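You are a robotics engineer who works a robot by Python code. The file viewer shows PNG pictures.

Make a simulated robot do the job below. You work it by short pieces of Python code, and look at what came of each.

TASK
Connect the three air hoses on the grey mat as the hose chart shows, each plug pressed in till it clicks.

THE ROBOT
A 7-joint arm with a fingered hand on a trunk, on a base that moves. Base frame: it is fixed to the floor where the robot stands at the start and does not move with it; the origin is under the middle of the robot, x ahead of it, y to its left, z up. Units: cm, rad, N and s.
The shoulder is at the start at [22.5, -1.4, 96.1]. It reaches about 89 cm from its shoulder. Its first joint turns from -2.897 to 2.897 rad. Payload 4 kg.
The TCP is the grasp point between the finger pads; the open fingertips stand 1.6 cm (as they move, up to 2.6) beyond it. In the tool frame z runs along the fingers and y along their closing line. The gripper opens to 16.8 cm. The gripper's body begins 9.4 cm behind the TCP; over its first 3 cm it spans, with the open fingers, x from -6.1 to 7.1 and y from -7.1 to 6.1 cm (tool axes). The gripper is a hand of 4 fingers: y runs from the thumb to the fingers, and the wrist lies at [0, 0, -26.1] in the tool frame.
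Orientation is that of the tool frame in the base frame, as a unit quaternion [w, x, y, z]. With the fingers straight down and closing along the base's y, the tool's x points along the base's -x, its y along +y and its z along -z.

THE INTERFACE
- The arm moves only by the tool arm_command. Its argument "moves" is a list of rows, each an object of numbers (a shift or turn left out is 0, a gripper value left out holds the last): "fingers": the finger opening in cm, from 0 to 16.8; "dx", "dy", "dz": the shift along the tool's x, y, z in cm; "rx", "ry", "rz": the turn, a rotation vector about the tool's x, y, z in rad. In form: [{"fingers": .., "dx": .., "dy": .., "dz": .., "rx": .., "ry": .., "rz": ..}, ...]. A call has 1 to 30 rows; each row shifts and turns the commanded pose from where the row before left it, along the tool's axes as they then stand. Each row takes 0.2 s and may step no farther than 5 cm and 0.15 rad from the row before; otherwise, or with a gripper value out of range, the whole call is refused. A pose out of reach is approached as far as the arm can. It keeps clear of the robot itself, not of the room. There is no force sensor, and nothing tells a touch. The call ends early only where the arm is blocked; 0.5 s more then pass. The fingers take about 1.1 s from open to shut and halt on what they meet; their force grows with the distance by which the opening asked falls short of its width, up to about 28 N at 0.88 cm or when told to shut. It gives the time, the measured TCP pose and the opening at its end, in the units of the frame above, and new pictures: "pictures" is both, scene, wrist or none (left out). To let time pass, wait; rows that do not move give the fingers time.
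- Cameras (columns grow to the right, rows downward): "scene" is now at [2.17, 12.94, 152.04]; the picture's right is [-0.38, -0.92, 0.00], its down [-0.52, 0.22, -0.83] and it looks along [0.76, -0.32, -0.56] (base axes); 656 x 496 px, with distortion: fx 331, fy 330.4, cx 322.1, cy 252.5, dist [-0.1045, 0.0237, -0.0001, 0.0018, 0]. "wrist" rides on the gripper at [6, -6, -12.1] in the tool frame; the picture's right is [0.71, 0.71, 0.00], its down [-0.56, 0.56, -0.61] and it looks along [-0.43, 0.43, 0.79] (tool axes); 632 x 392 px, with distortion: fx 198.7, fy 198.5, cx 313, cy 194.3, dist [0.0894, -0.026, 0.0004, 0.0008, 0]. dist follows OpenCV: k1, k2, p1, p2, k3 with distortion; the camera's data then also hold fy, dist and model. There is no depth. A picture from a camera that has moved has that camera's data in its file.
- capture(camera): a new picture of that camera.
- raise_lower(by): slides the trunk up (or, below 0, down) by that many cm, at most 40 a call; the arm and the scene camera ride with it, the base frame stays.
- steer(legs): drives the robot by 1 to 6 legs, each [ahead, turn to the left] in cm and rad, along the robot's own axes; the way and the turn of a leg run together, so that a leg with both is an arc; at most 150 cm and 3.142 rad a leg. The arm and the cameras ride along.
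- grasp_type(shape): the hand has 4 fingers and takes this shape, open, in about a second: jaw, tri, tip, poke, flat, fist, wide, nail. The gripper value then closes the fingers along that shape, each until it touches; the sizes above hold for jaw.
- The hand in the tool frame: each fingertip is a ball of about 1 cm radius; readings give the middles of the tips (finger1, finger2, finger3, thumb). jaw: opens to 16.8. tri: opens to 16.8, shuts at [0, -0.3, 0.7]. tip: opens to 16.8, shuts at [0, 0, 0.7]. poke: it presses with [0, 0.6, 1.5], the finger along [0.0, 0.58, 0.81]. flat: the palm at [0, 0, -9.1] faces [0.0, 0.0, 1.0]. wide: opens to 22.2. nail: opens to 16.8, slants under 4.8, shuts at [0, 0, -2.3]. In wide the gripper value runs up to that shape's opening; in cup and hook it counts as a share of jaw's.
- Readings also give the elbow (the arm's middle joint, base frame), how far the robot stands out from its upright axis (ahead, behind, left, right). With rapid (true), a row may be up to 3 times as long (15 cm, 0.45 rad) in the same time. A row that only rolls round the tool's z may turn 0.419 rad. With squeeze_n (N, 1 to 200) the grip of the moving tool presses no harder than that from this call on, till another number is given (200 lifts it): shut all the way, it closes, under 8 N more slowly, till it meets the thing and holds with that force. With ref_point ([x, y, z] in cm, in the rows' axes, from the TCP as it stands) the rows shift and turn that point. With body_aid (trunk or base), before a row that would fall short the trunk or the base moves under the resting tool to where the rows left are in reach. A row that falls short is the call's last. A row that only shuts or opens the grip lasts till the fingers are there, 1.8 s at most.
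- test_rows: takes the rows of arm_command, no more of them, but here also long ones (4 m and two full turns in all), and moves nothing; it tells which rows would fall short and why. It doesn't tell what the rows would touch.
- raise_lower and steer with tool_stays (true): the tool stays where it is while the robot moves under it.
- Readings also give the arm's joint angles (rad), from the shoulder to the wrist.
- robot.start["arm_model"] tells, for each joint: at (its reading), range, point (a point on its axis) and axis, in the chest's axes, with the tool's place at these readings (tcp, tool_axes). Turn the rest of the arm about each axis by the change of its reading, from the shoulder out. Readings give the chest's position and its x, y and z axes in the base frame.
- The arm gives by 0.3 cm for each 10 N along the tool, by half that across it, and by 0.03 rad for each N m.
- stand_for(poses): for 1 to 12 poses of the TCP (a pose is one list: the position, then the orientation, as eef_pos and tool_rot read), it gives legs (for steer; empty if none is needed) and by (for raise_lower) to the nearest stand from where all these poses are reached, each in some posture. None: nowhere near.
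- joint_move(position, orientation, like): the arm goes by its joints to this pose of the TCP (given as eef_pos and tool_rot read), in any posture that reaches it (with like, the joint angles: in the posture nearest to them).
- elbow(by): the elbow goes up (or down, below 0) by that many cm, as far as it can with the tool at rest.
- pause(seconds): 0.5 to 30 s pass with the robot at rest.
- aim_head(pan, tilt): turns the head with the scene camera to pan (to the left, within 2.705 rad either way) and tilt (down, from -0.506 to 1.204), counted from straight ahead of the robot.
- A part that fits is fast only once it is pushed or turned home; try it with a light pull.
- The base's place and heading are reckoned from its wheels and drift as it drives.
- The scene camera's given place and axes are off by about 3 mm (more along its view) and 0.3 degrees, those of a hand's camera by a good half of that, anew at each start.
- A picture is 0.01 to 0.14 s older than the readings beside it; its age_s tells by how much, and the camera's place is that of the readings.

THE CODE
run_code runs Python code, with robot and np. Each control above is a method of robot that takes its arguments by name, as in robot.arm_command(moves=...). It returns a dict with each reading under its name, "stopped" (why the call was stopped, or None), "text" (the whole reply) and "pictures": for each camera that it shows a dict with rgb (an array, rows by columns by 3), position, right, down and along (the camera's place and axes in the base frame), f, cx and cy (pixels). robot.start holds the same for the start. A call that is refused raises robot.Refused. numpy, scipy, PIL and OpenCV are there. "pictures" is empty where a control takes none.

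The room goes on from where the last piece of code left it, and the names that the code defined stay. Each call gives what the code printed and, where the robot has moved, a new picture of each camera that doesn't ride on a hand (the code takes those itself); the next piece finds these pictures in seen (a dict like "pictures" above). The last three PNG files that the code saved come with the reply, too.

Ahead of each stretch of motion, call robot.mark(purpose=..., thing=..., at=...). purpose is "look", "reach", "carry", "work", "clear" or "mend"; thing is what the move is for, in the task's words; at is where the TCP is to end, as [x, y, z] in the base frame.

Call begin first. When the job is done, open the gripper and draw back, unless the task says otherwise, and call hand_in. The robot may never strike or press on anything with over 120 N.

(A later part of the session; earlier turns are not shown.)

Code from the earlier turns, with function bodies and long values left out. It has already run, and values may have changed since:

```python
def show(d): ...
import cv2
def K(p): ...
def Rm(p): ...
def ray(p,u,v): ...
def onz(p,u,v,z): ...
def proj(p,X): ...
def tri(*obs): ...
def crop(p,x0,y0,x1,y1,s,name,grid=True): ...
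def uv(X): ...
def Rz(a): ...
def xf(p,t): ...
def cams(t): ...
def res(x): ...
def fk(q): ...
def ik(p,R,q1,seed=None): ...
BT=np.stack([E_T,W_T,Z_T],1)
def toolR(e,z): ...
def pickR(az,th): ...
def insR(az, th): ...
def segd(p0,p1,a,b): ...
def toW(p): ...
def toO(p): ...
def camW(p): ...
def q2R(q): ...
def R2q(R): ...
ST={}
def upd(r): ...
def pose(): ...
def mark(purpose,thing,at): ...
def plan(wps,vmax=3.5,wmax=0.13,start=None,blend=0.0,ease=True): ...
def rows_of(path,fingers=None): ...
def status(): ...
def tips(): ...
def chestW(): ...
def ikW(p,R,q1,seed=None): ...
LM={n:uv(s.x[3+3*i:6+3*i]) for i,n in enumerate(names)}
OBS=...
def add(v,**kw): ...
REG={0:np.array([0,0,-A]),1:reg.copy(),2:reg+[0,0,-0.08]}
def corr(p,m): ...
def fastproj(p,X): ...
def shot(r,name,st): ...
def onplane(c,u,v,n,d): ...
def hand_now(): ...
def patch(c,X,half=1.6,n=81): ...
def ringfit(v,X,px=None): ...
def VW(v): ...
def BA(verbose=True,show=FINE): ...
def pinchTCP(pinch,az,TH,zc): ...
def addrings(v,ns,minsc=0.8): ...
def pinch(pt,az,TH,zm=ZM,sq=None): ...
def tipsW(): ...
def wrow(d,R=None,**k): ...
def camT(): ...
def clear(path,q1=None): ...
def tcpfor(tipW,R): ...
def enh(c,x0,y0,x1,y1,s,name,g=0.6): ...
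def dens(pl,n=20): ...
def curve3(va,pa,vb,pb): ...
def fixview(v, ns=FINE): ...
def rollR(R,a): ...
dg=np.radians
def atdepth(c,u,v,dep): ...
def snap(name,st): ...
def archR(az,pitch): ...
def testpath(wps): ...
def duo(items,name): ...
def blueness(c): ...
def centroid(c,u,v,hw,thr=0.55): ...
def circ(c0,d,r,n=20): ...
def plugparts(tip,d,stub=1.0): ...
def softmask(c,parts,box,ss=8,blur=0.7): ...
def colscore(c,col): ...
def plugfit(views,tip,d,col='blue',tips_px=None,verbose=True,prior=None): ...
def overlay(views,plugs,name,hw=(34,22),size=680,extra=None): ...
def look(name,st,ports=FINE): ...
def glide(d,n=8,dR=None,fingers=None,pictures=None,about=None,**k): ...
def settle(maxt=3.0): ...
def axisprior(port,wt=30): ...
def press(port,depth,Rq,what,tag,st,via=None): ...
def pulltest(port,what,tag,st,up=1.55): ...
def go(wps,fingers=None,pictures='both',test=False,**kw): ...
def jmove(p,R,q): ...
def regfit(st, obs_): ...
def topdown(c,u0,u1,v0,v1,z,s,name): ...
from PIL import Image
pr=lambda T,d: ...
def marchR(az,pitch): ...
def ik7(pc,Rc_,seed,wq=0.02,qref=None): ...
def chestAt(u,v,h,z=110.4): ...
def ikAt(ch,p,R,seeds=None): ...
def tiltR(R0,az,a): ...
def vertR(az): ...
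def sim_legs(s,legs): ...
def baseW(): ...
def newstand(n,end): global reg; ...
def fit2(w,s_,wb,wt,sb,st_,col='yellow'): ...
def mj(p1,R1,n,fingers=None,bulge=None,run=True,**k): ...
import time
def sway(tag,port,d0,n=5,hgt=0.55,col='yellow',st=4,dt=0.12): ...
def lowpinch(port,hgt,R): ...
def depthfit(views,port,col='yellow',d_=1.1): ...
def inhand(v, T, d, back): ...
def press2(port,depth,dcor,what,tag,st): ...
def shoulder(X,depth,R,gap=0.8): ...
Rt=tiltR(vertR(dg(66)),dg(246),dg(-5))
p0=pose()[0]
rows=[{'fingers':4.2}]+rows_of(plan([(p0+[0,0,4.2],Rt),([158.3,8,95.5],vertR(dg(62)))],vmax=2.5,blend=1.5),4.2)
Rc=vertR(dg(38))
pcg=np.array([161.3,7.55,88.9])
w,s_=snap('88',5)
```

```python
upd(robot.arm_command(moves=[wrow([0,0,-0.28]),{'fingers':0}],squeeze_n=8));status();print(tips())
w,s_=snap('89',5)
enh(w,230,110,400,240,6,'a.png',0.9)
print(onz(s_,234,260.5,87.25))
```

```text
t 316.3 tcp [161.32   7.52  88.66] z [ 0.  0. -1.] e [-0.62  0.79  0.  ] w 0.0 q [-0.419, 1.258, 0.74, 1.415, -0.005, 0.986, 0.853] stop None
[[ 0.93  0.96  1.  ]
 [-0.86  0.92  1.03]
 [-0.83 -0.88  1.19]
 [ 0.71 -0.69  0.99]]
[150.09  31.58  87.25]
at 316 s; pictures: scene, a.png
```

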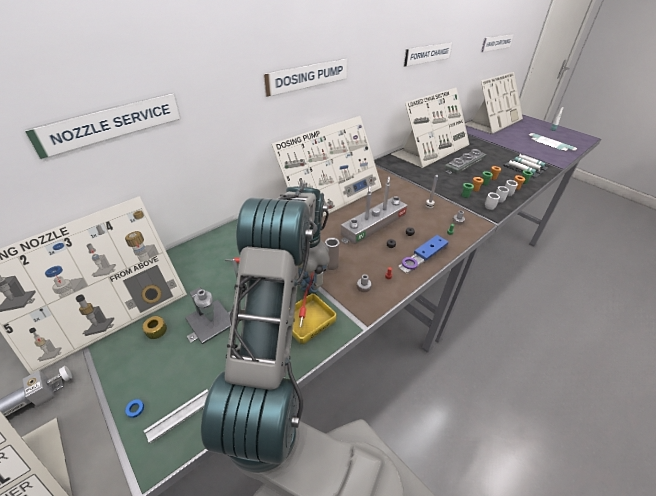

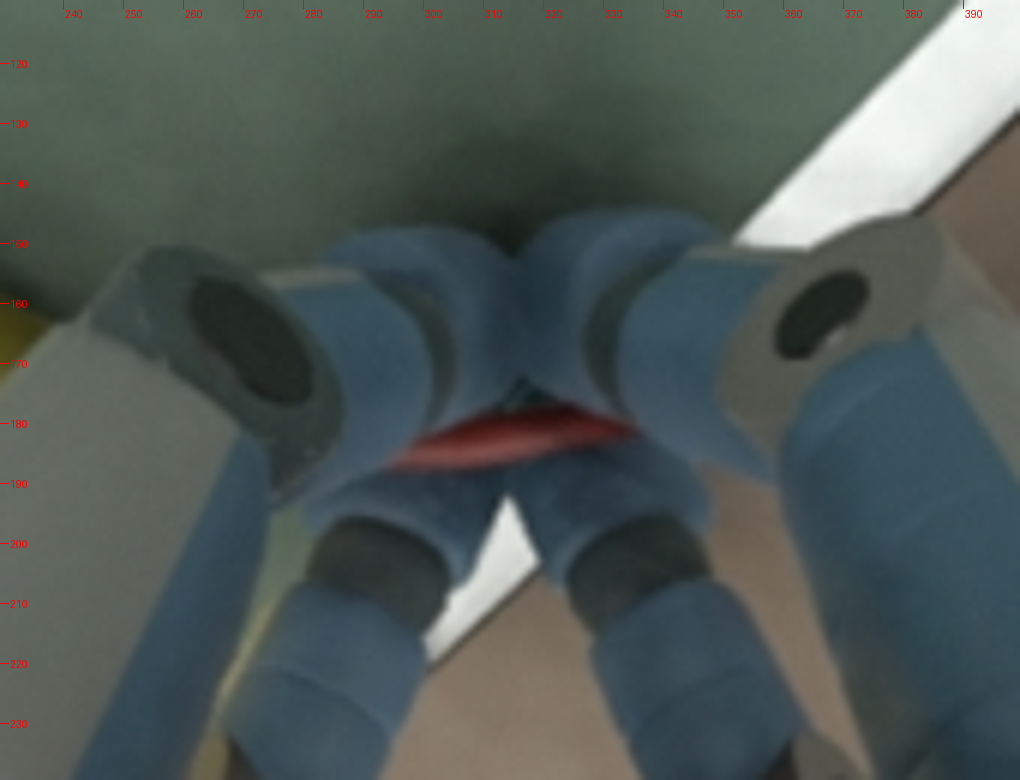

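```python
Rcar=marchR(dg(55),dg(30));pcar=np.array([144.9,9.3,136.])
wps=[([161,8.5,93.5],Rc),([160,15,103],tiltR(vertR(dg(42)),dg(50),dg(14))),([158.5,21,115],tiltR(vertR(dg(50)),dg(52),dg(38))),([155,19,128],tiltR(vertR(dg(55)),dg(55),dg(54))),(pcar,Rcar)]
P=plan(wps,vmax=3.2,blend=3);print(len(P))
q=np.array(ST['joint angles']);o,Rb=chestW()
for p,R_ in P[::2]+[P[-1]]:
    q,e,m=ik7(Rb.T@(p-o),Rb.T@R_,q);print(p,q.round(2),round(e,2),round(m,2))
rowsL=rows_of(P);print(robot.test_rows(moves=rowsL)['text'][:200])
```

```text
22
[161.32   7.52  88.66] [-0.42  1.26  0.74  1.42 -0.01  0.98  0.85] 0.0 1.03
[161.05   8.55  92.43] [-0.42  1.23  0.68  1.38 -0.    1.07  0.87] 0.0 0.94
[160.53  11.59  97.62] [-0.45  1.22  0.59  1.35 -0.02  1.08  0.9 ] 0.0 0.93
[159.97  14.51 102.88] [-0.49  1.21  0.51  1.32 -0.01  1.06  0.9 ] 0.0 0.95
[159.32  17.36 108.16] [-0.54  1.22  0.43  1.3   0.01  0.99  0.87] 0.0 1.02
[158.4   19.12 113.66] [-0.6   1.25  0.34  1.31  0.02  0.9   0.84] 0.0 1.11
[157.21  19.78 119.28] [-0.66  1.29  0.25  1.33  0.01  0.82  0.81] 0.0 1.07
[155.28  18.83 124.43] [-0.72  1.34  0.14  1.37  0.    0.77  0.8 ] 0.0 1.02
[152.59  16.55 128.86] [-0.78  1.39  0.01  1.42  0.01  0.76  0.79] 0.0 0.97
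[149.29  13.52 132.52] [-0.85  1.43 -0.11  1.47  0.04  0.78  0.78] 0.0 0.93
[145.76  10.12 135.32] [-0.94  1.45 -0.23  1.51  0.13  0.82  0.74] 0.0 0.91
[144.9   9.3 136. ] [-0.96  1.45 -0.25  1.51  0.16  0.83  0.73] 0.0 0.91
every row is in reach
fingertips at the last pose, as now bent (base frame): [[111.6, -63.8, 136.2], [112.2, -65.2, 136.1], [111.6, -65.7, 134.8], [111.0, -64.4, 135.0]]
at 317 s; pictures: scene
```

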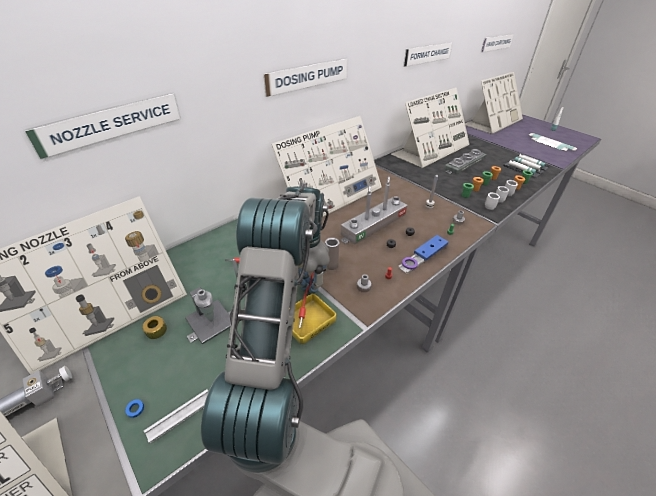

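```python
mark('carry','red hose',pcar)
upd(robot.arm_command(moves=rowsL[:15]));status();print(tips())
w,s_=snap('90',5)
Image.fromarray(w['rgb']).resize((1264,784),Image.LANCZOS).save('b.png')
enh(s_,160,100,400,360,4,'c.png',0.9)
```

```text
t 320.3 tcp [154.17  17.83 126.73] z [ 0.46  0.64 -0.62] e [-0.81  0.59  0.01] w 0.0 q [-0.707, 1.312, 0.056, 1.415, 0.024, 0.766, 0.787] stop None
[[ 0.78  0.76  1.02]
 [-0.73  0.69  0.97]
 [-0.8  -0.74  0.99]
 [ 0.66 -0.59  0.99]]
at 320 s; pictures: scene, b.png, c.png
```

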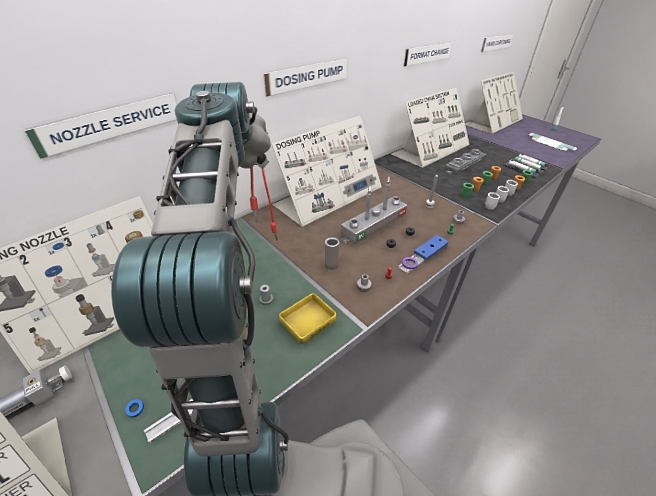

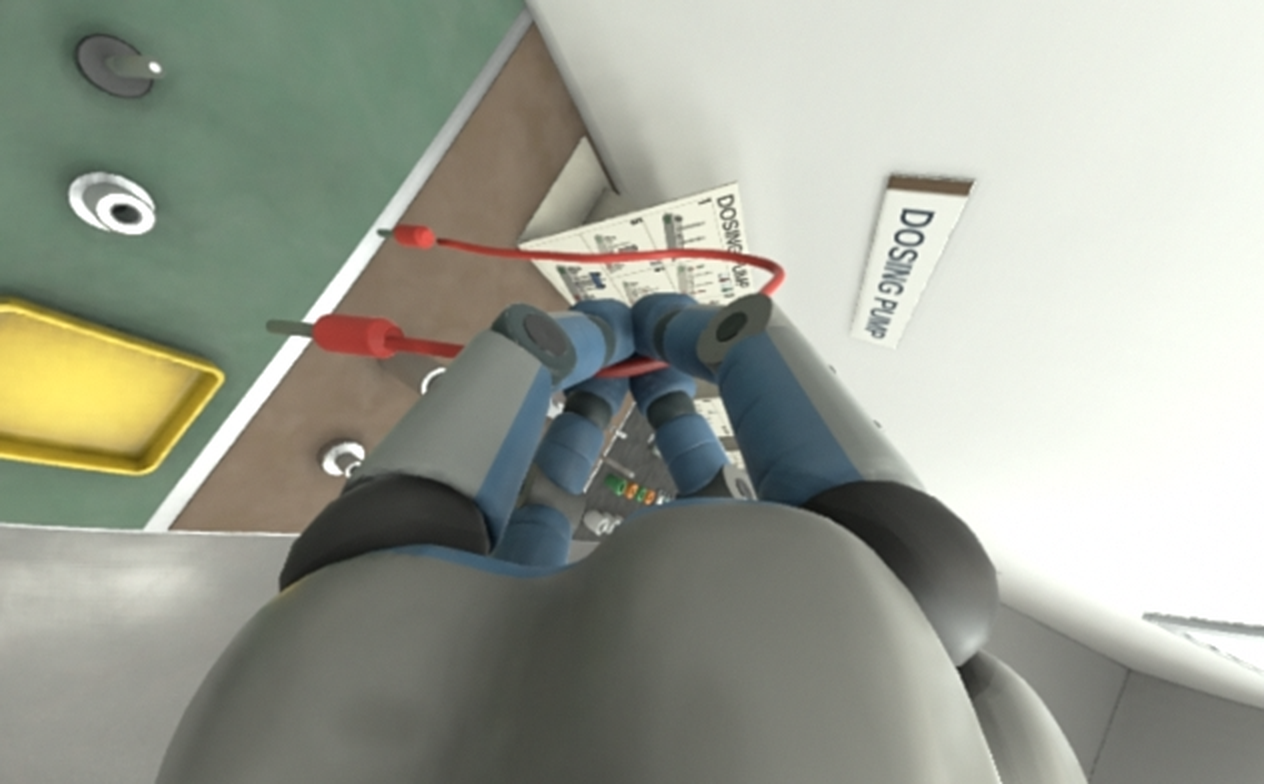

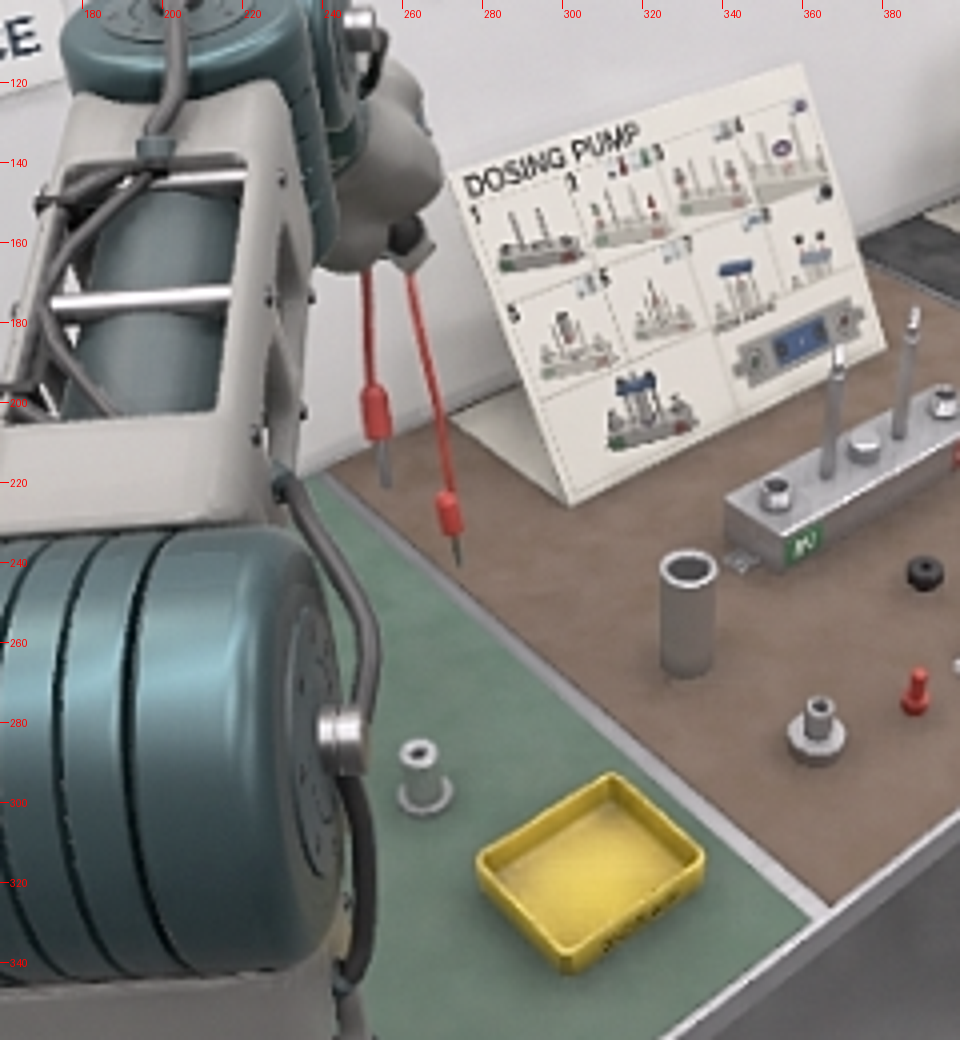

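```python
Xl,e_=tri((w,190,116),(s_,274,240));print('long tip',Xl,e_,Xl-pose()[0])
assert Xl[2]>94
upd(robot.arm_command(moves=rowsL[15:]));status()
b=baseW();print(b)
legs=[[-32,0.9],[20,round(np.pi-b[2]-0.9,3)],[95.7,0],[95.4,-2.339]]
end=sim_legs(b,legs)
mark('carry','red hose',[50,34,136])
r=upd(robot.steer(legs=legs));print(r['text'][-330:])
newstand(6,end);status()
w,s_=snap('91',6)
Image.fromarray(w['rgb']).resize((1264,784),Image.LANCZOS).save('b.png')
Image.fromarray(s_['rgb']).resize((1312,992),Image.LANCZOS).save('a.png')
```

```text
long tip [158.59  20.09  97.96] [0.24, 0.24] [  4.42   2.26 -28.77]
t 325.6 tcp [144.95   9.49 136.09] z [ 0.5   0.71 -0.5 ] e [-0.82  0.57 -0.  ] w 0.0 q [-0.908, 1.367, -0.272, 1.522, 0.199, 0.841, 0.709] stop None
(np.float64(133.53700029183713), np.float64(-44.71165114865697), np.float64(1.5683540886233287))
146.9 -72.6 141.4
128.4 -66.1 180.0
32.7 -66.1 180.0
3.4 3.0 46.0
2]
stands out: [56.7, 26.2, 26.7, 26.7]
chest position: [-24.28, -15.71, 110.52]
chest axes: [[0.9359, 0.3523, 0.0], [-0.3523, 0.9359, -0.0001], [0.0, 0.0001, 1.0]]
head pan, tilt: [-0.698, 0.719]
stopped in leg 4: the robot was blocked (the scanner: something stands in the base's way); the commanded pose is now the measured one
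t 370.7 tcp [ 49.22  34.34 136.  ] z [ 0.85  0.15 -0.5 ] e [-0.18  0.98 -0.01] w 0.0 q [-0.916, 1.354, -0.265, 1.515, 0.236, 0.84, 0.693] stop stopped in leg 4: the robot was blocked (the scanner: something stands in the base's way); the commanded pose is now the measured one
at 371 s; pictures: scene, b.png, a.png
```

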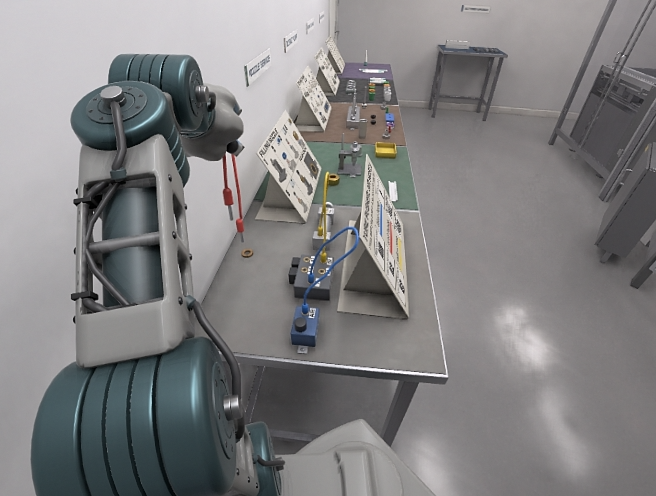

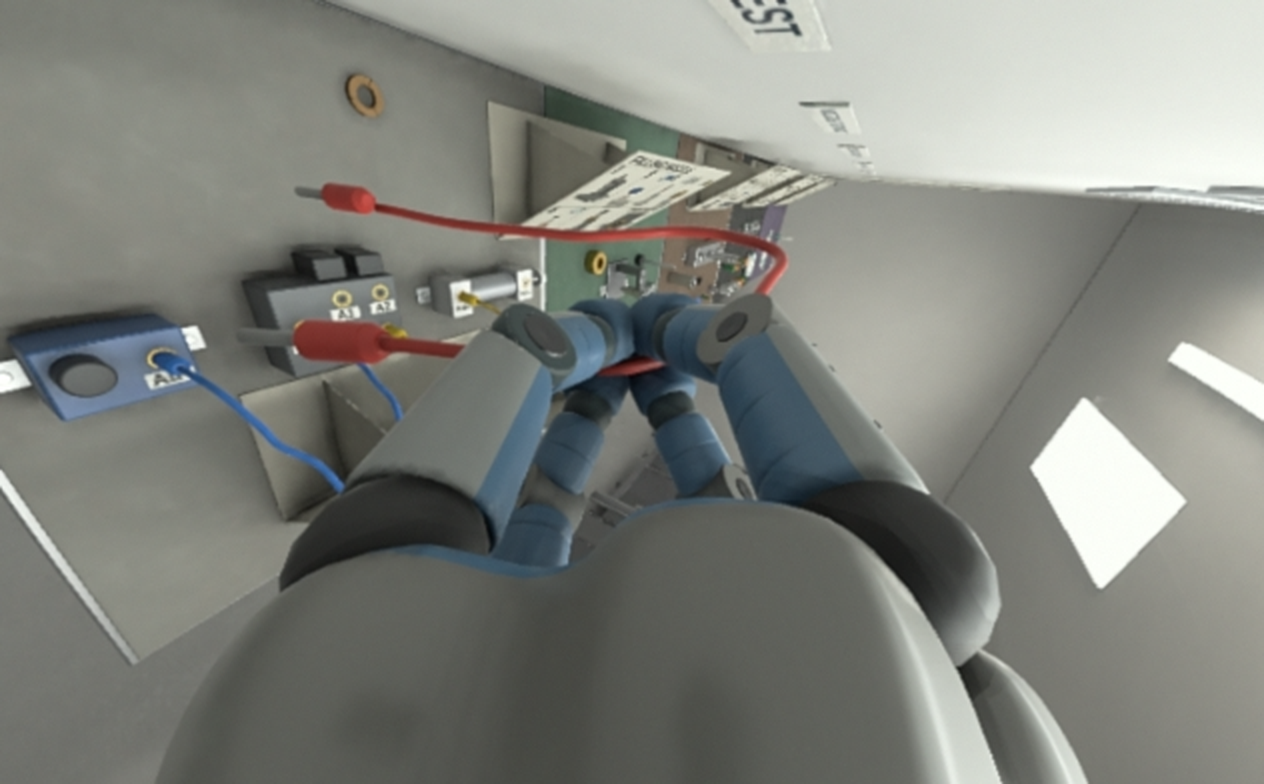

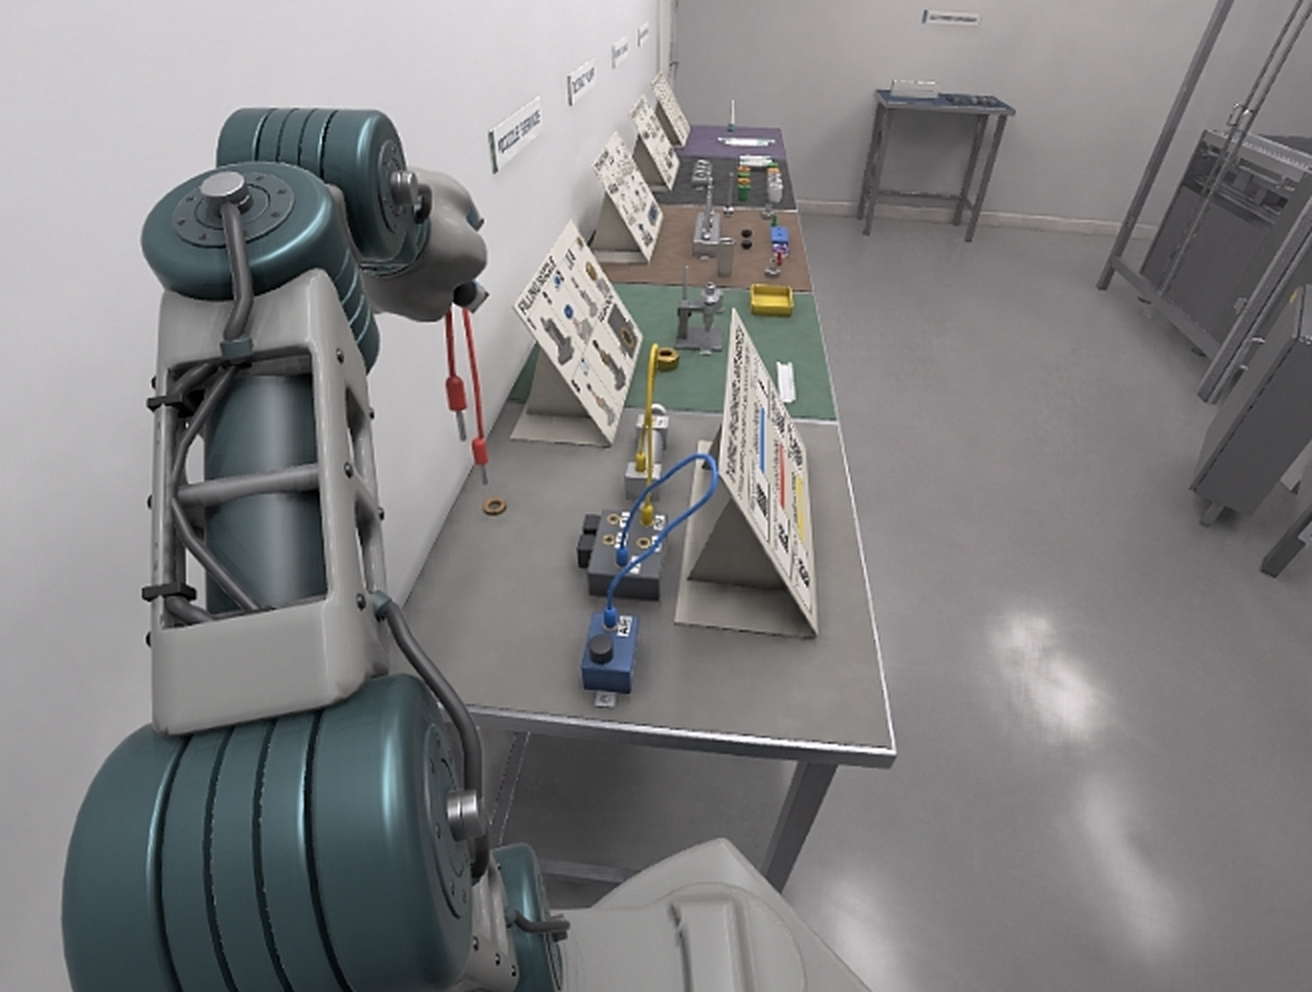

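```python
w,s_=snap('92',6)
enh(s_,280,190,380,350,6,'a.png',0.9)
enh(w,60,70,300,220,5,'b.png',0.9)
enh(s_,210,160,270,255,9,'c.png',0.9)
```

```text
at 374 s; pictures: a.png, b.png, c.png
```

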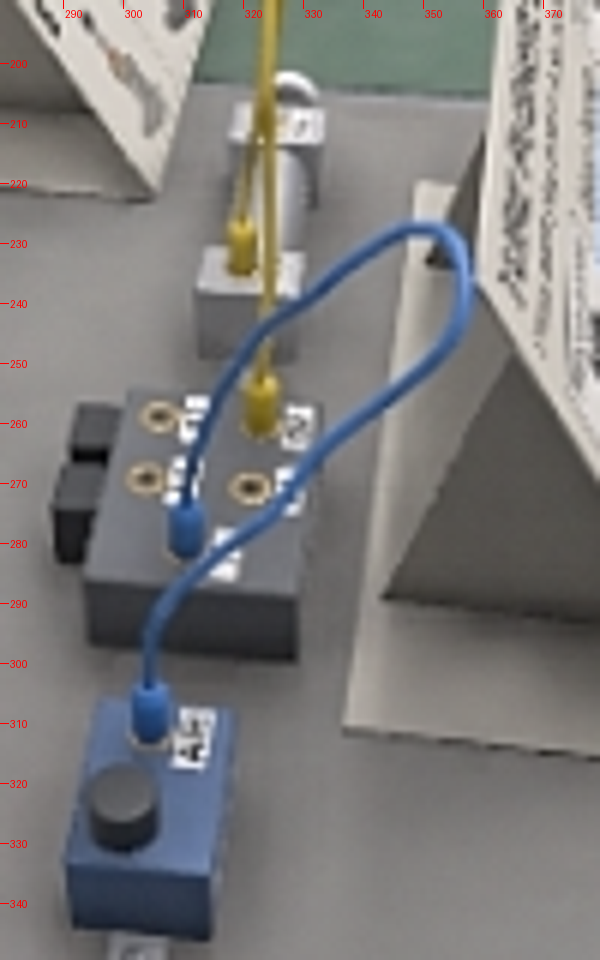

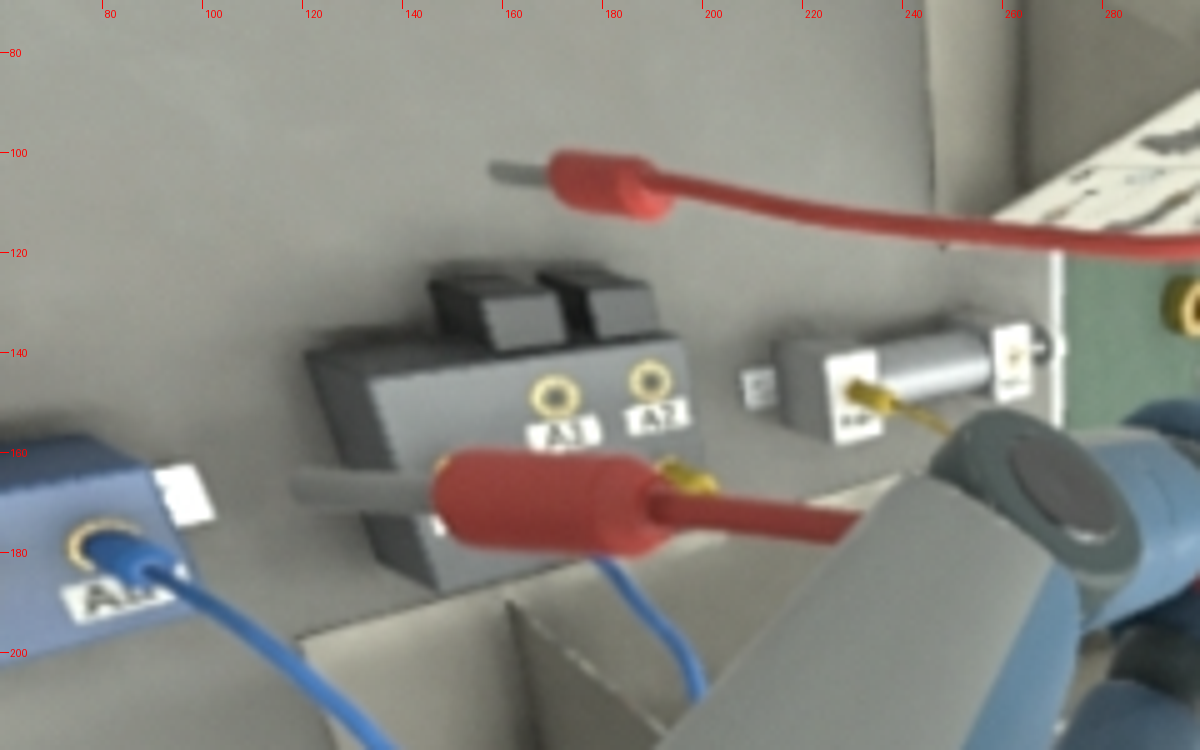

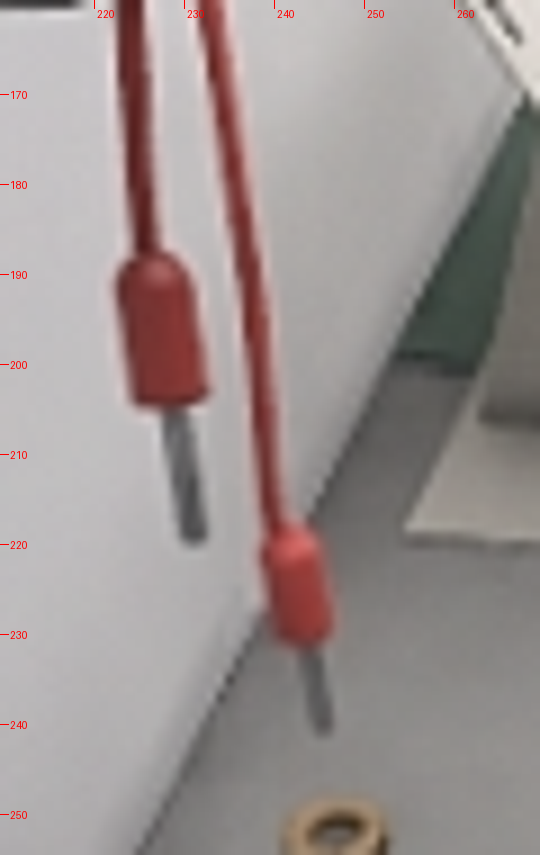

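```python
init={'S92':dict(A1=(303.8,269.4),B1=(321.2,270.7),A2=(306,258.8)),'W92':dict(A1=(170.6,148.8),A2=(189.8,145.8),PULL=(262.7,140.8))}
regfit(6,[(v,LM[n],np.array(px)) for v in init for n,px in init[v].items()])
ob=[]
for v in init:
    for n,px in init[v].items():
        q,sc=ringfit(v,LM[n],np.array(px));print(v,n,np.round(q,1),round(sc,2))
        if np.linalg.norm(np.array(q)-px)>1.2: q=px
        OBS[n][v]=np.array(q);ob.append((v,LM[n],np.array(q)))
regfit(6,ob);reg=REG[6];fixview('S92');fixview('W92');print(baseW());status()
w,s_=VW('W92'),VW('S92')
TL,dL=fit2(w,s_,(181,106.5),(159.5,103.6),(242.5,225),(245.4,240),'red')
TS,dS=fit2(w,s_,(169,170),(121,166.3),(227.5,196.5),(231,219),'red')
overlay([w,s_],[(TL,dL)],'b.png',(30,26));overlay([w,s_],[(TS,dS)],'c.png',(50,26))
p,R=pose();offL=(R@BT).T@(TL-p);offS=(R@BT).T@(TS-p);print(TL-p,TS-p,offL,offS)
```

```text
reg [18.99 28.37 26.1 ] res [ 0.1 -0.1  0.1 -0.   0.2  0.1  0.  -0.1 -0.1 -0.2 -0.1 -0. ]
S92 A1 [304.  269.3] 0.55
S92 B1 [321.1 270.7] 0.59
S92 A2 [306.3 259. ] 0.57
W92 A1 [170.7 149.1] 0.84
W92 A2 [189.8 145.9] 0.81
W92 PULL [262.4 141.1] 0.18
reg [18.99 28.3  26.24] res [-0.1 -0.   0.4  0.1  0.1 -0.  -0.1 -0.2 -0.1 -0.   0.2  0. ]
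(np.float64(3.73122165002448), np.float64(3.233092398479368), np.float64(0.8199340886825832))
t 370.7 tcp [ 49.01  35.33 136.  ] z [ 0.85  0.17 -0.5 ] e [-0.2   0.98 -0.01] w 0.0 q [-0.916, 1.354, -0.265, 1.515, 0.236, 0.84, 0.693] stop stopped in leg 4: the robot was blocked (the scanner: something stands in the base's way); the commanded pose is now the measured one
tri [ 54.08  36.46 108.  ] [0.1, 0.1] [ 54.56  36.69 112.04] [0.06, 0.06]
tip [ 53.98  36.36 108.02] dir [-0.13 -0.07 -0.99] lean 8.7
tri [ 43.35  33.86 121.95] [0.0, 0.0] [ 44.7   34.3  125.89] [0.06, 0.06]
tip [ 43.2   33.83 121.87] dir [-0.38 -0.1  -0.92] lean 23.3
[  4.97   1.04 -27.98] [ -5.81  -1.5  -14.13] [  0.2  -21.65  18.44] [ -0.23 -15.23   1.91]
at 374 s; pictures: b.png, c.png
```

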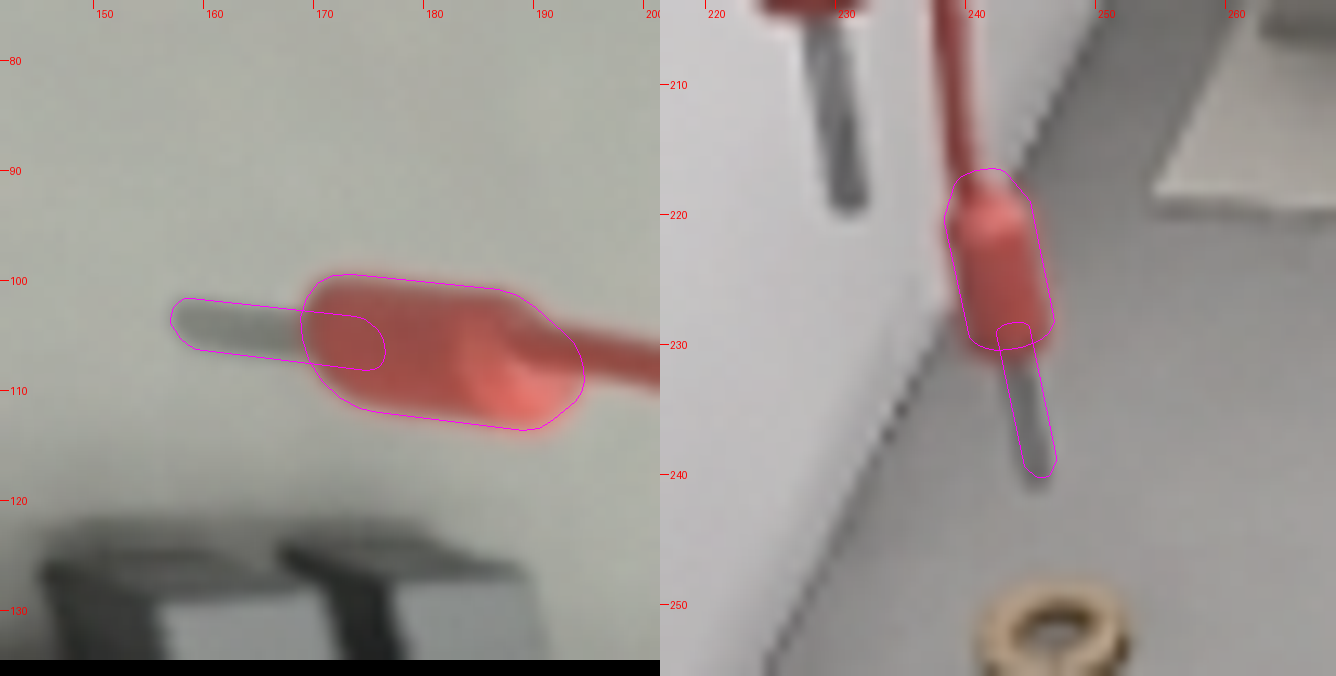

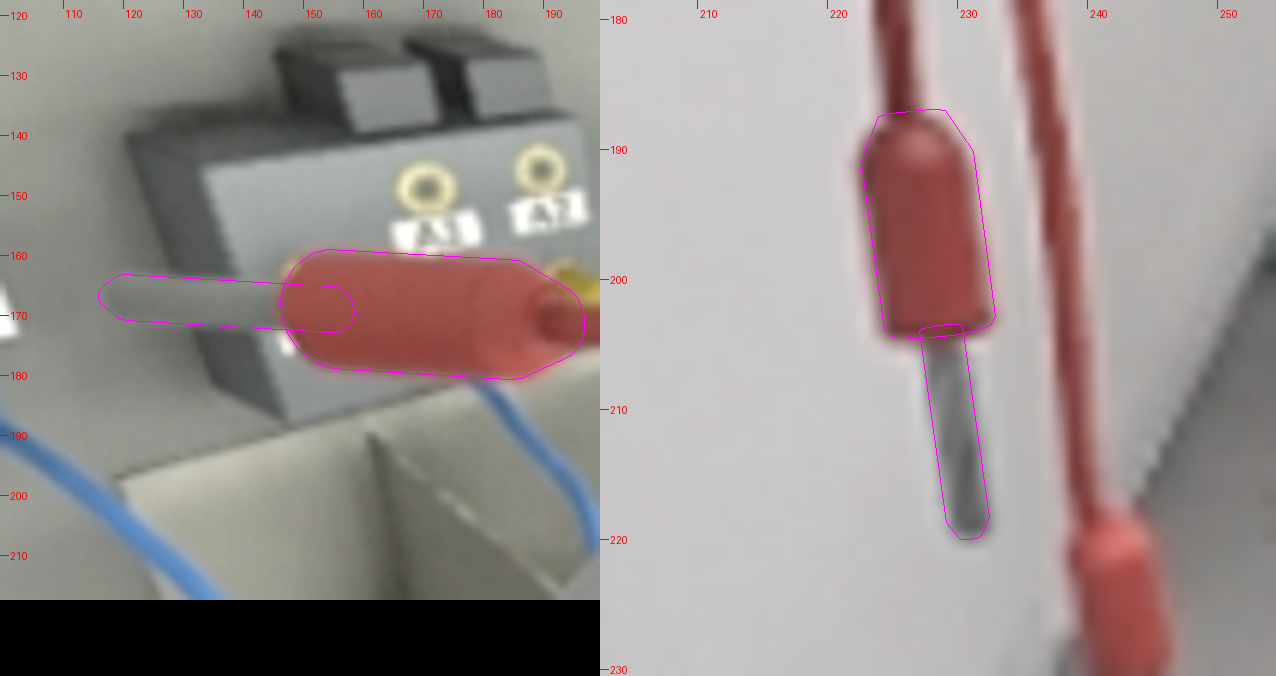

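```python
R1=marchR(dg(-12),dg(30));p1=LM['PULL']+[0,0,1.8]-R1@BT@offL;print(p1)
mark('carry','red hose plug to PULL',p1-[0,0,3])
mj(p1,R1,24,bulge=[0,2.5,2]);
```

```text
[ 87.83  22.74 121.21]
t 379.4 tcp [ 88.1   22.74 121.17] z [ 0.85 -0.17 -0.5 ] e [0.2  0.98 0.  ] w 0.0 q [-0.098, 0.721, 0.745, 0.705, 0.428, 0.628, 0.735] stop None
at 379 s; pictures: scene
```

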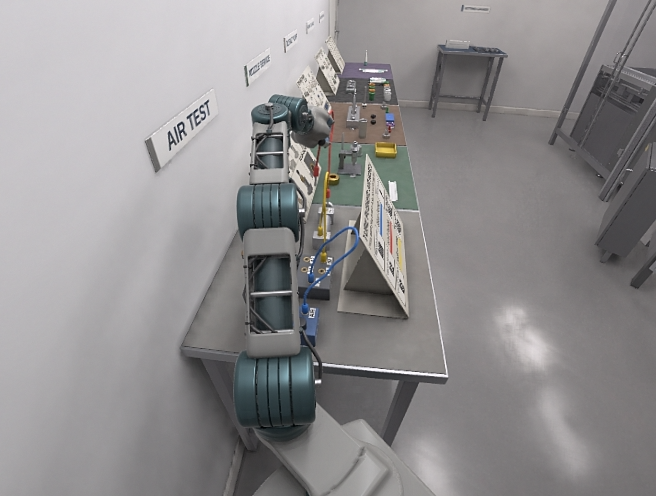

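```python
w,s_=look('93',6)
p,R=pose();TLp=p+R@BT@offL;d0=Rz(dg(-23.5))@dL
overlay([w,s_],[(TLp,d0)],'a.png',(40,24),extra=[LM['PULL']])
Image.fromarray(w['rgb']).resize((1264,784),Image.LANCZOS).save('b.png')
enh(s_,230,100,400,320,5,'c.png',0.9)
```

```text
rings [['PULL'], ['A1', 'A2', 'B1']]
at 381 s; pictures: a.png, b.png, c.png
```

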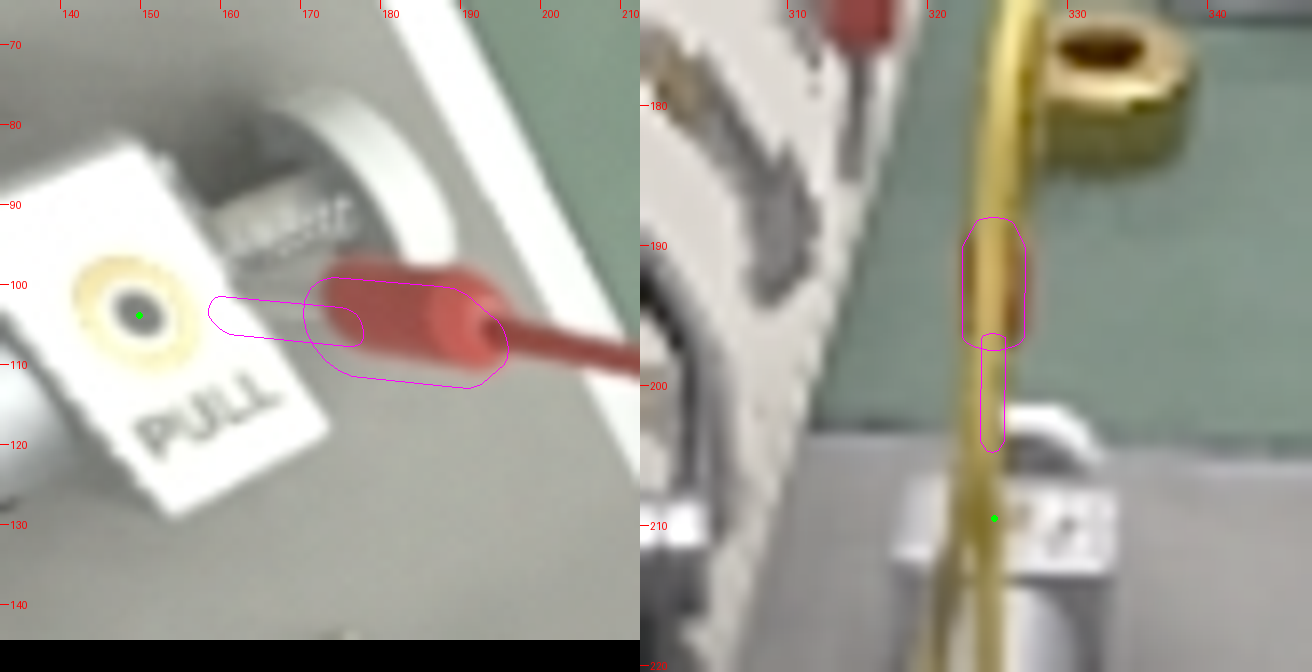

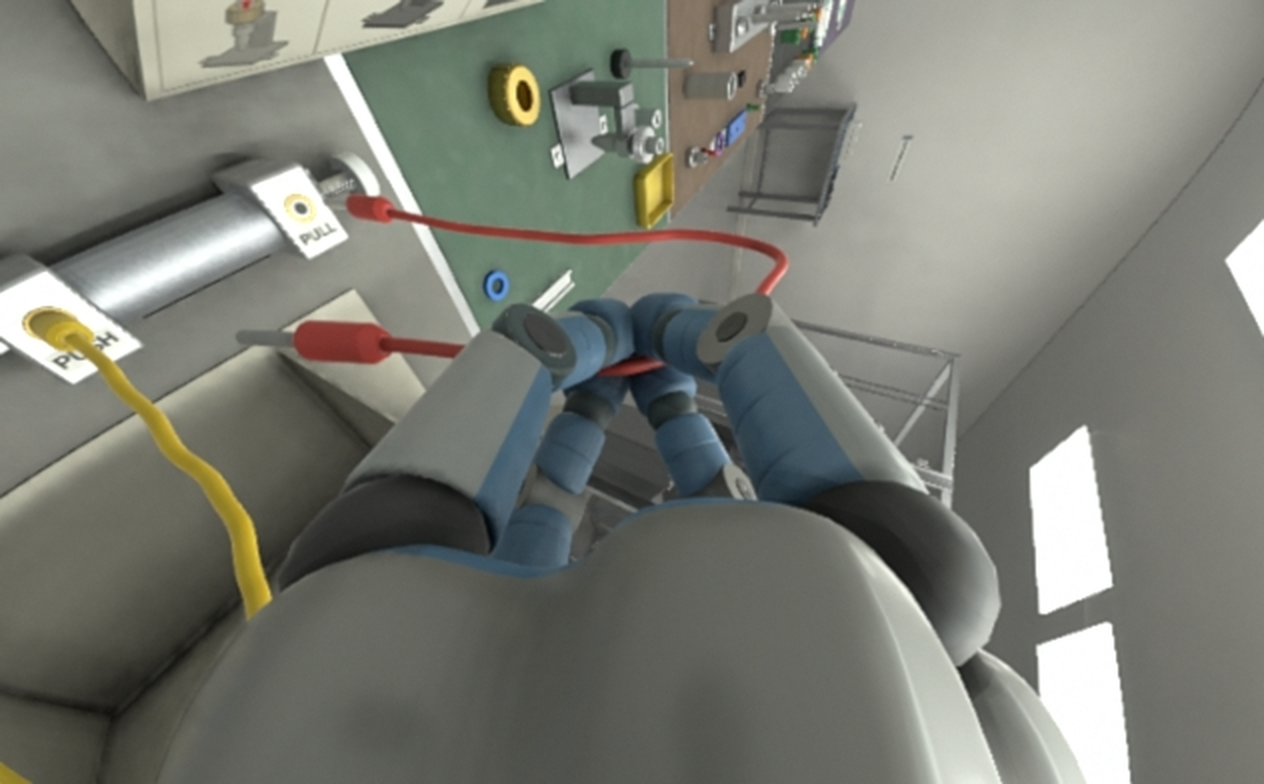

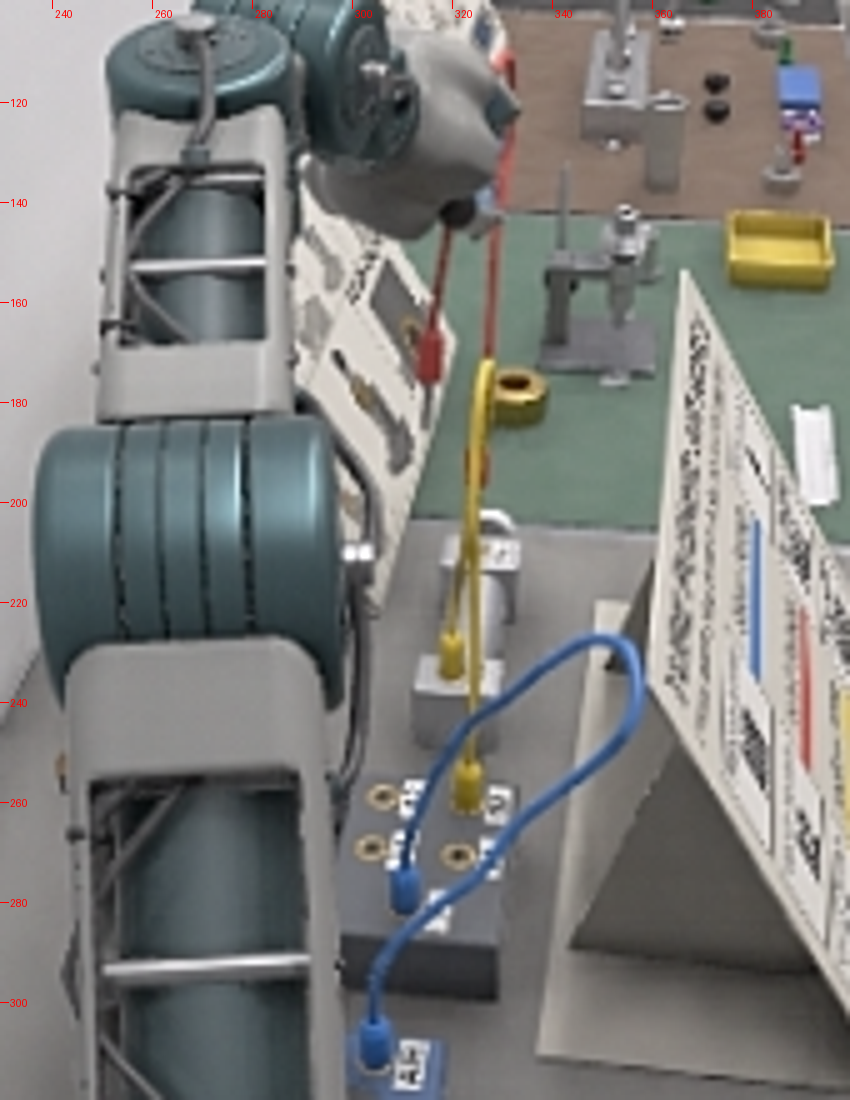

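```python
def redc(c,x0,y0,x1,y1):
    sc=colscore(c,'red')[y0:y1,x0:x1];m=np.clip((sc-np.median(sc))/(np.percentile(sc,97)-np.median(sc)),0,1);m[m<0.4]=0
    m=cv2.morphologyEx(m.astype('f4'),cv2.MORPH_OPEN,np.ones((6,6),'u1'));yy,xx=np.mgrid[y0:y1,x0:x1];return np.array([(m*xx).sum(),(m*yy).sum()])/m.sum()
print('93',redc(VW('W93'),160,85,215,125),'92',redc(VW('W92'),160,85,215,125))
ims=[]
for i in range(10):
    c=robot.capture(camera='wrist');ims.append(c['pictures']['wrist']);time.sleep(0.1)
print(np.array([redc(c,160,85,215,125) for c in ims]).round(1).T)
```

```text
93 [186.51 104.87] 92 [183.13 107.85]
[[190.8 190.8 190.8 190.8 190.8 190.8 190.8 190.8 190.8 190.8]
 [109.  109.  109.  109.  109.  109.  109.  109.  109.1 109. ]]
at 385 s; pictures: none, as the robot has not moved
```

```python
def watch(n=12,dt=0.1,box=(160,85,215,125)):
    out=[]
    for i in range(n):
        c=robot.capture(camera='wrist');out.append(redc(c['pictures']['wrist'],*box));time.sleep(dt)
        if i==0: print(c['taken'],c['text'][:200])
    out=np.array(out);print(out.round(1).T,out.mean(0));return out
upd(robot.pause(seconds=0.5));status()
o_=watch()
```

```text
t 385.2 tcp [ 87.85  22.66 121.28] z [ 0.85 -0.17 -0.5 ] e [0.2  0.98 0.01] w 0.0 q [-0.099, 0.723, 0.744, 0.707, 0.426, 0.628, 0.735] stop None
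 taken
[[186.6 186.6 186.6 186.6 186.6 186.6 186.6 186.6 186.5 186.6 186.6 186.5]
 [104.9 104.9 104.9 104.9 104.9 104.9 104.9 104.9 104.9 104.9 104.9 104.9]] [186.57 104.91]
at 385 s; pictures: scene
```

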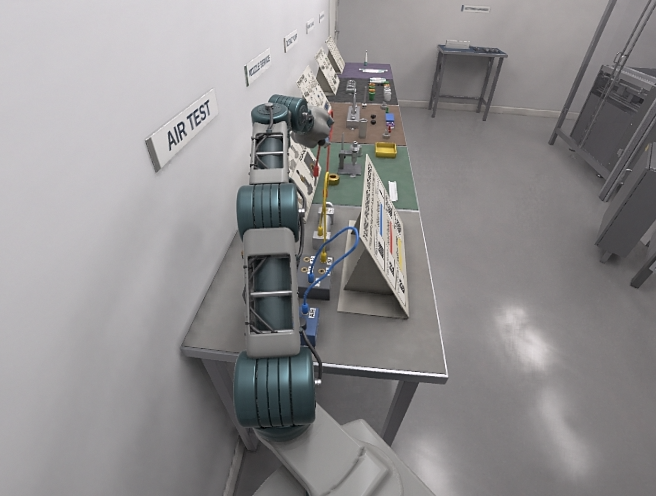

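```python
w,s_=look('94',6);p,R=pose()
T_,d_=plugfit([w],p+R@BT@offL,d0,col='red',prior=lambda T,d:np.r_[(d-d0)*60,(T[2]-(p[2]-28.0))*20])
overlay([w,s_],[(T_,d_)],'a.png',(30,16),extra=[LM['PULL']])
px=fastproj(w,T_)[0];Tm=onz(w,*(px+np.array([2.15,2.05])*1.05),T_[2]);print(T_-LM['PULL'],Tm-LM['PULL'])
print('hang',(T_-p),(Tm-p))
# height check from the head picture: rows of the red body beside the yellow hose
sc=colscore(s_,'red');print(sc[184:202,321:330].round(2))
print(fastproj(s_,np.array([T_-3*d_,T_-5.4*d_])))
```

```text
rings [[], ['A1', 'A2', 'B1']]
tip [93.81 22.13 93.28] dir [-0.15 -0.   -0.99] lean 8.4
[0.9  0.25 1.84] [ 1.   -0.09  1.84]
hang [  5.96  -0.54 -28.  ] [  6.06  -0.87 -28.  ]
[[-0.06 -0.04  0.09  0.28  0.38  0.39  0.41  0.24  0.2 ]
 [-0.07 -0.04  0.09  0.28  0.38  0.37  0.34  0.15  0.07]
 [-0.08 -0.05  0.1   0.27  0.37  0.37  0.28  0.08 -0.01]
 [-0.07 -0.03  0.13  0.28  0.38  0.4   0.22  0.03 -0.04]
 [-0.06  0.01  0.19  0.31  0.39  0.37  0.19  0.02 -0.06]
 [-0.04  0.07  0.29  0.36  0.42  0.44  0.2   0.03 -0.05]
 [-0.03  0.11  0.41  0.4   0.44  0.48  0.25  0.06 -0.04]
 [-0.02  0.13  0.47  0.4   0.44  0.5   0.29  0.07 -0.04]
 [-0.02  0.13  0.48  0.4   0.42  0.46  0.27  0.06 -0.04]
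 [-0.02  0.12  0.47  0.4   0.43  0.45  0.26  0.05 -0.04]
 [-0.02  0.13  0.42  0.4   0.44  0.52  0.27  0.05 -0.04]
 [-0.03  0.11  0.39  0.41  0.45  0.54  0.26  0.05 -0.05]
 [-0.04  0.09  0.38  0.38  0.42  0.47  0.2   0.02 -0.05]
 [-0.05  0.06  0.27  0.35  0.36  0.28  0.08 -0.02 -0.06]
 [-0.05  0.04  0.24  0.32  0.3   0.15  0.01 -0.05 -0.06]
 [-0.05  0.05  0.23  0.31  0.3   0.1  -0.02 -0.06 -0.07]
 [-0.05  0.06  0.25  0.3   0.29  0.09 -0.03 -0.06 -0.06]
 [-0.04  0.07  0.26  0.32  0.25  0.08 -0.01 -0.04 -0.05]]
[[324.52 195.84]
 [324.64 189.38]]
at 385 s; pictures: a.png
```

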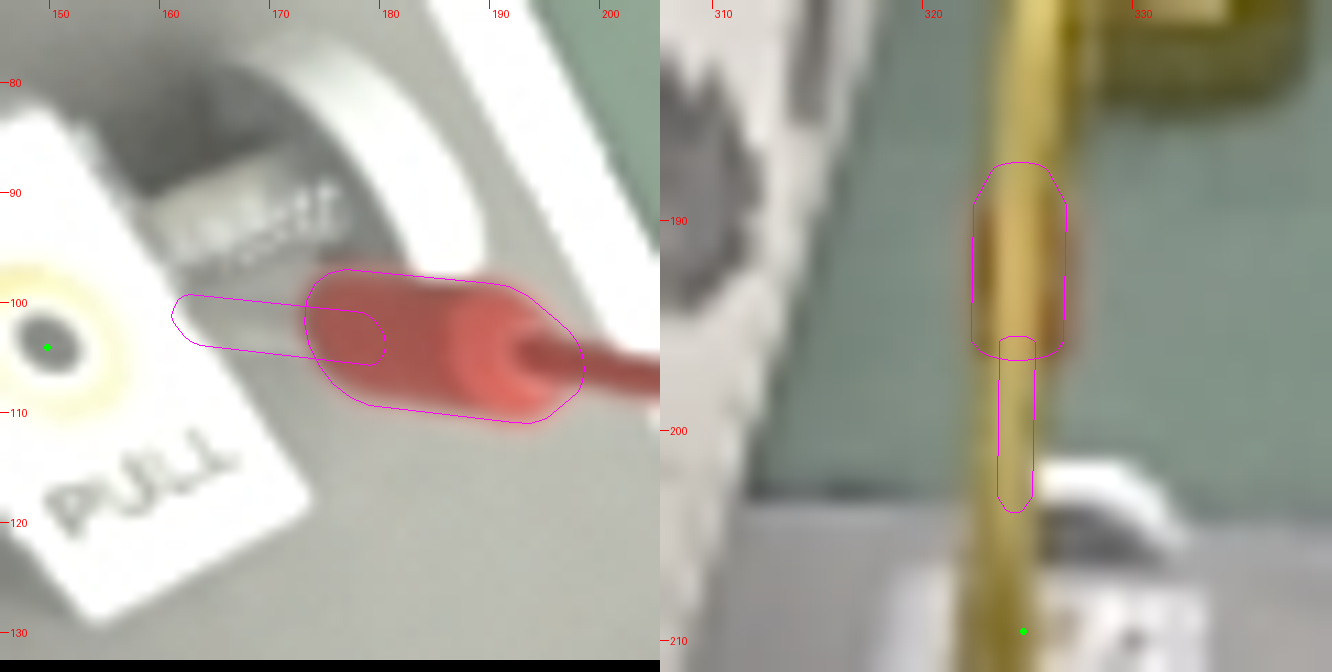

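```python
dd=np.array([-1.0,0.09,-1.25])
upd(robot.arm_command(moves=[wrow(dd*x) for x in(.05,.1,.15,.2,.2,.15,.1,.05)]));status()
def tipw(tag,port,hang,d0,col='red',st=6):
    w,s_=snap(tag,st);v='W'+tag
    q,sc=ringfit(v,LM[port])
    if sc>0.55 and np.linalg.norm(q-fastproj(w,LM[port])[0])<4: OBS[port][v]=np.array(q);fixview(v)
    w=VW(v);p,R=pose()
    T,d=plugfit([w],LM[port]+[0,0,p[2]-hang-LM[port][2]],d0,col=col,prior=lambda T,d:np.r_[(d-d0)*60,(T[2]-(p[2]-hang))*20],verbose=False)
    print('ring',round(sc,2),'tip',T-LM[port],'centroid',redc(w,160,85,215,125).round(1))
    overlay([w,s_],[(T,d)],'a.png',(30,16),extra=[LM[port]]);return T,d
T_,d_=tipw('95','PULL',28.0,d0)
```

```text
t 387.2 tcp [ 86.99  22.8  119.98] z [ 0.85 -0.18 -0.5 ] e [0.21 0.98 0.  ] w 0.0 q [-0.168, 0.801, 0.724, 0.782, 0.41, 0.586, 0.757] stop None
ring 0.83 tip [-0.12  0.3   0.54] centroid [188. 104.]
at 387 s; pictures: scene, a.png
```

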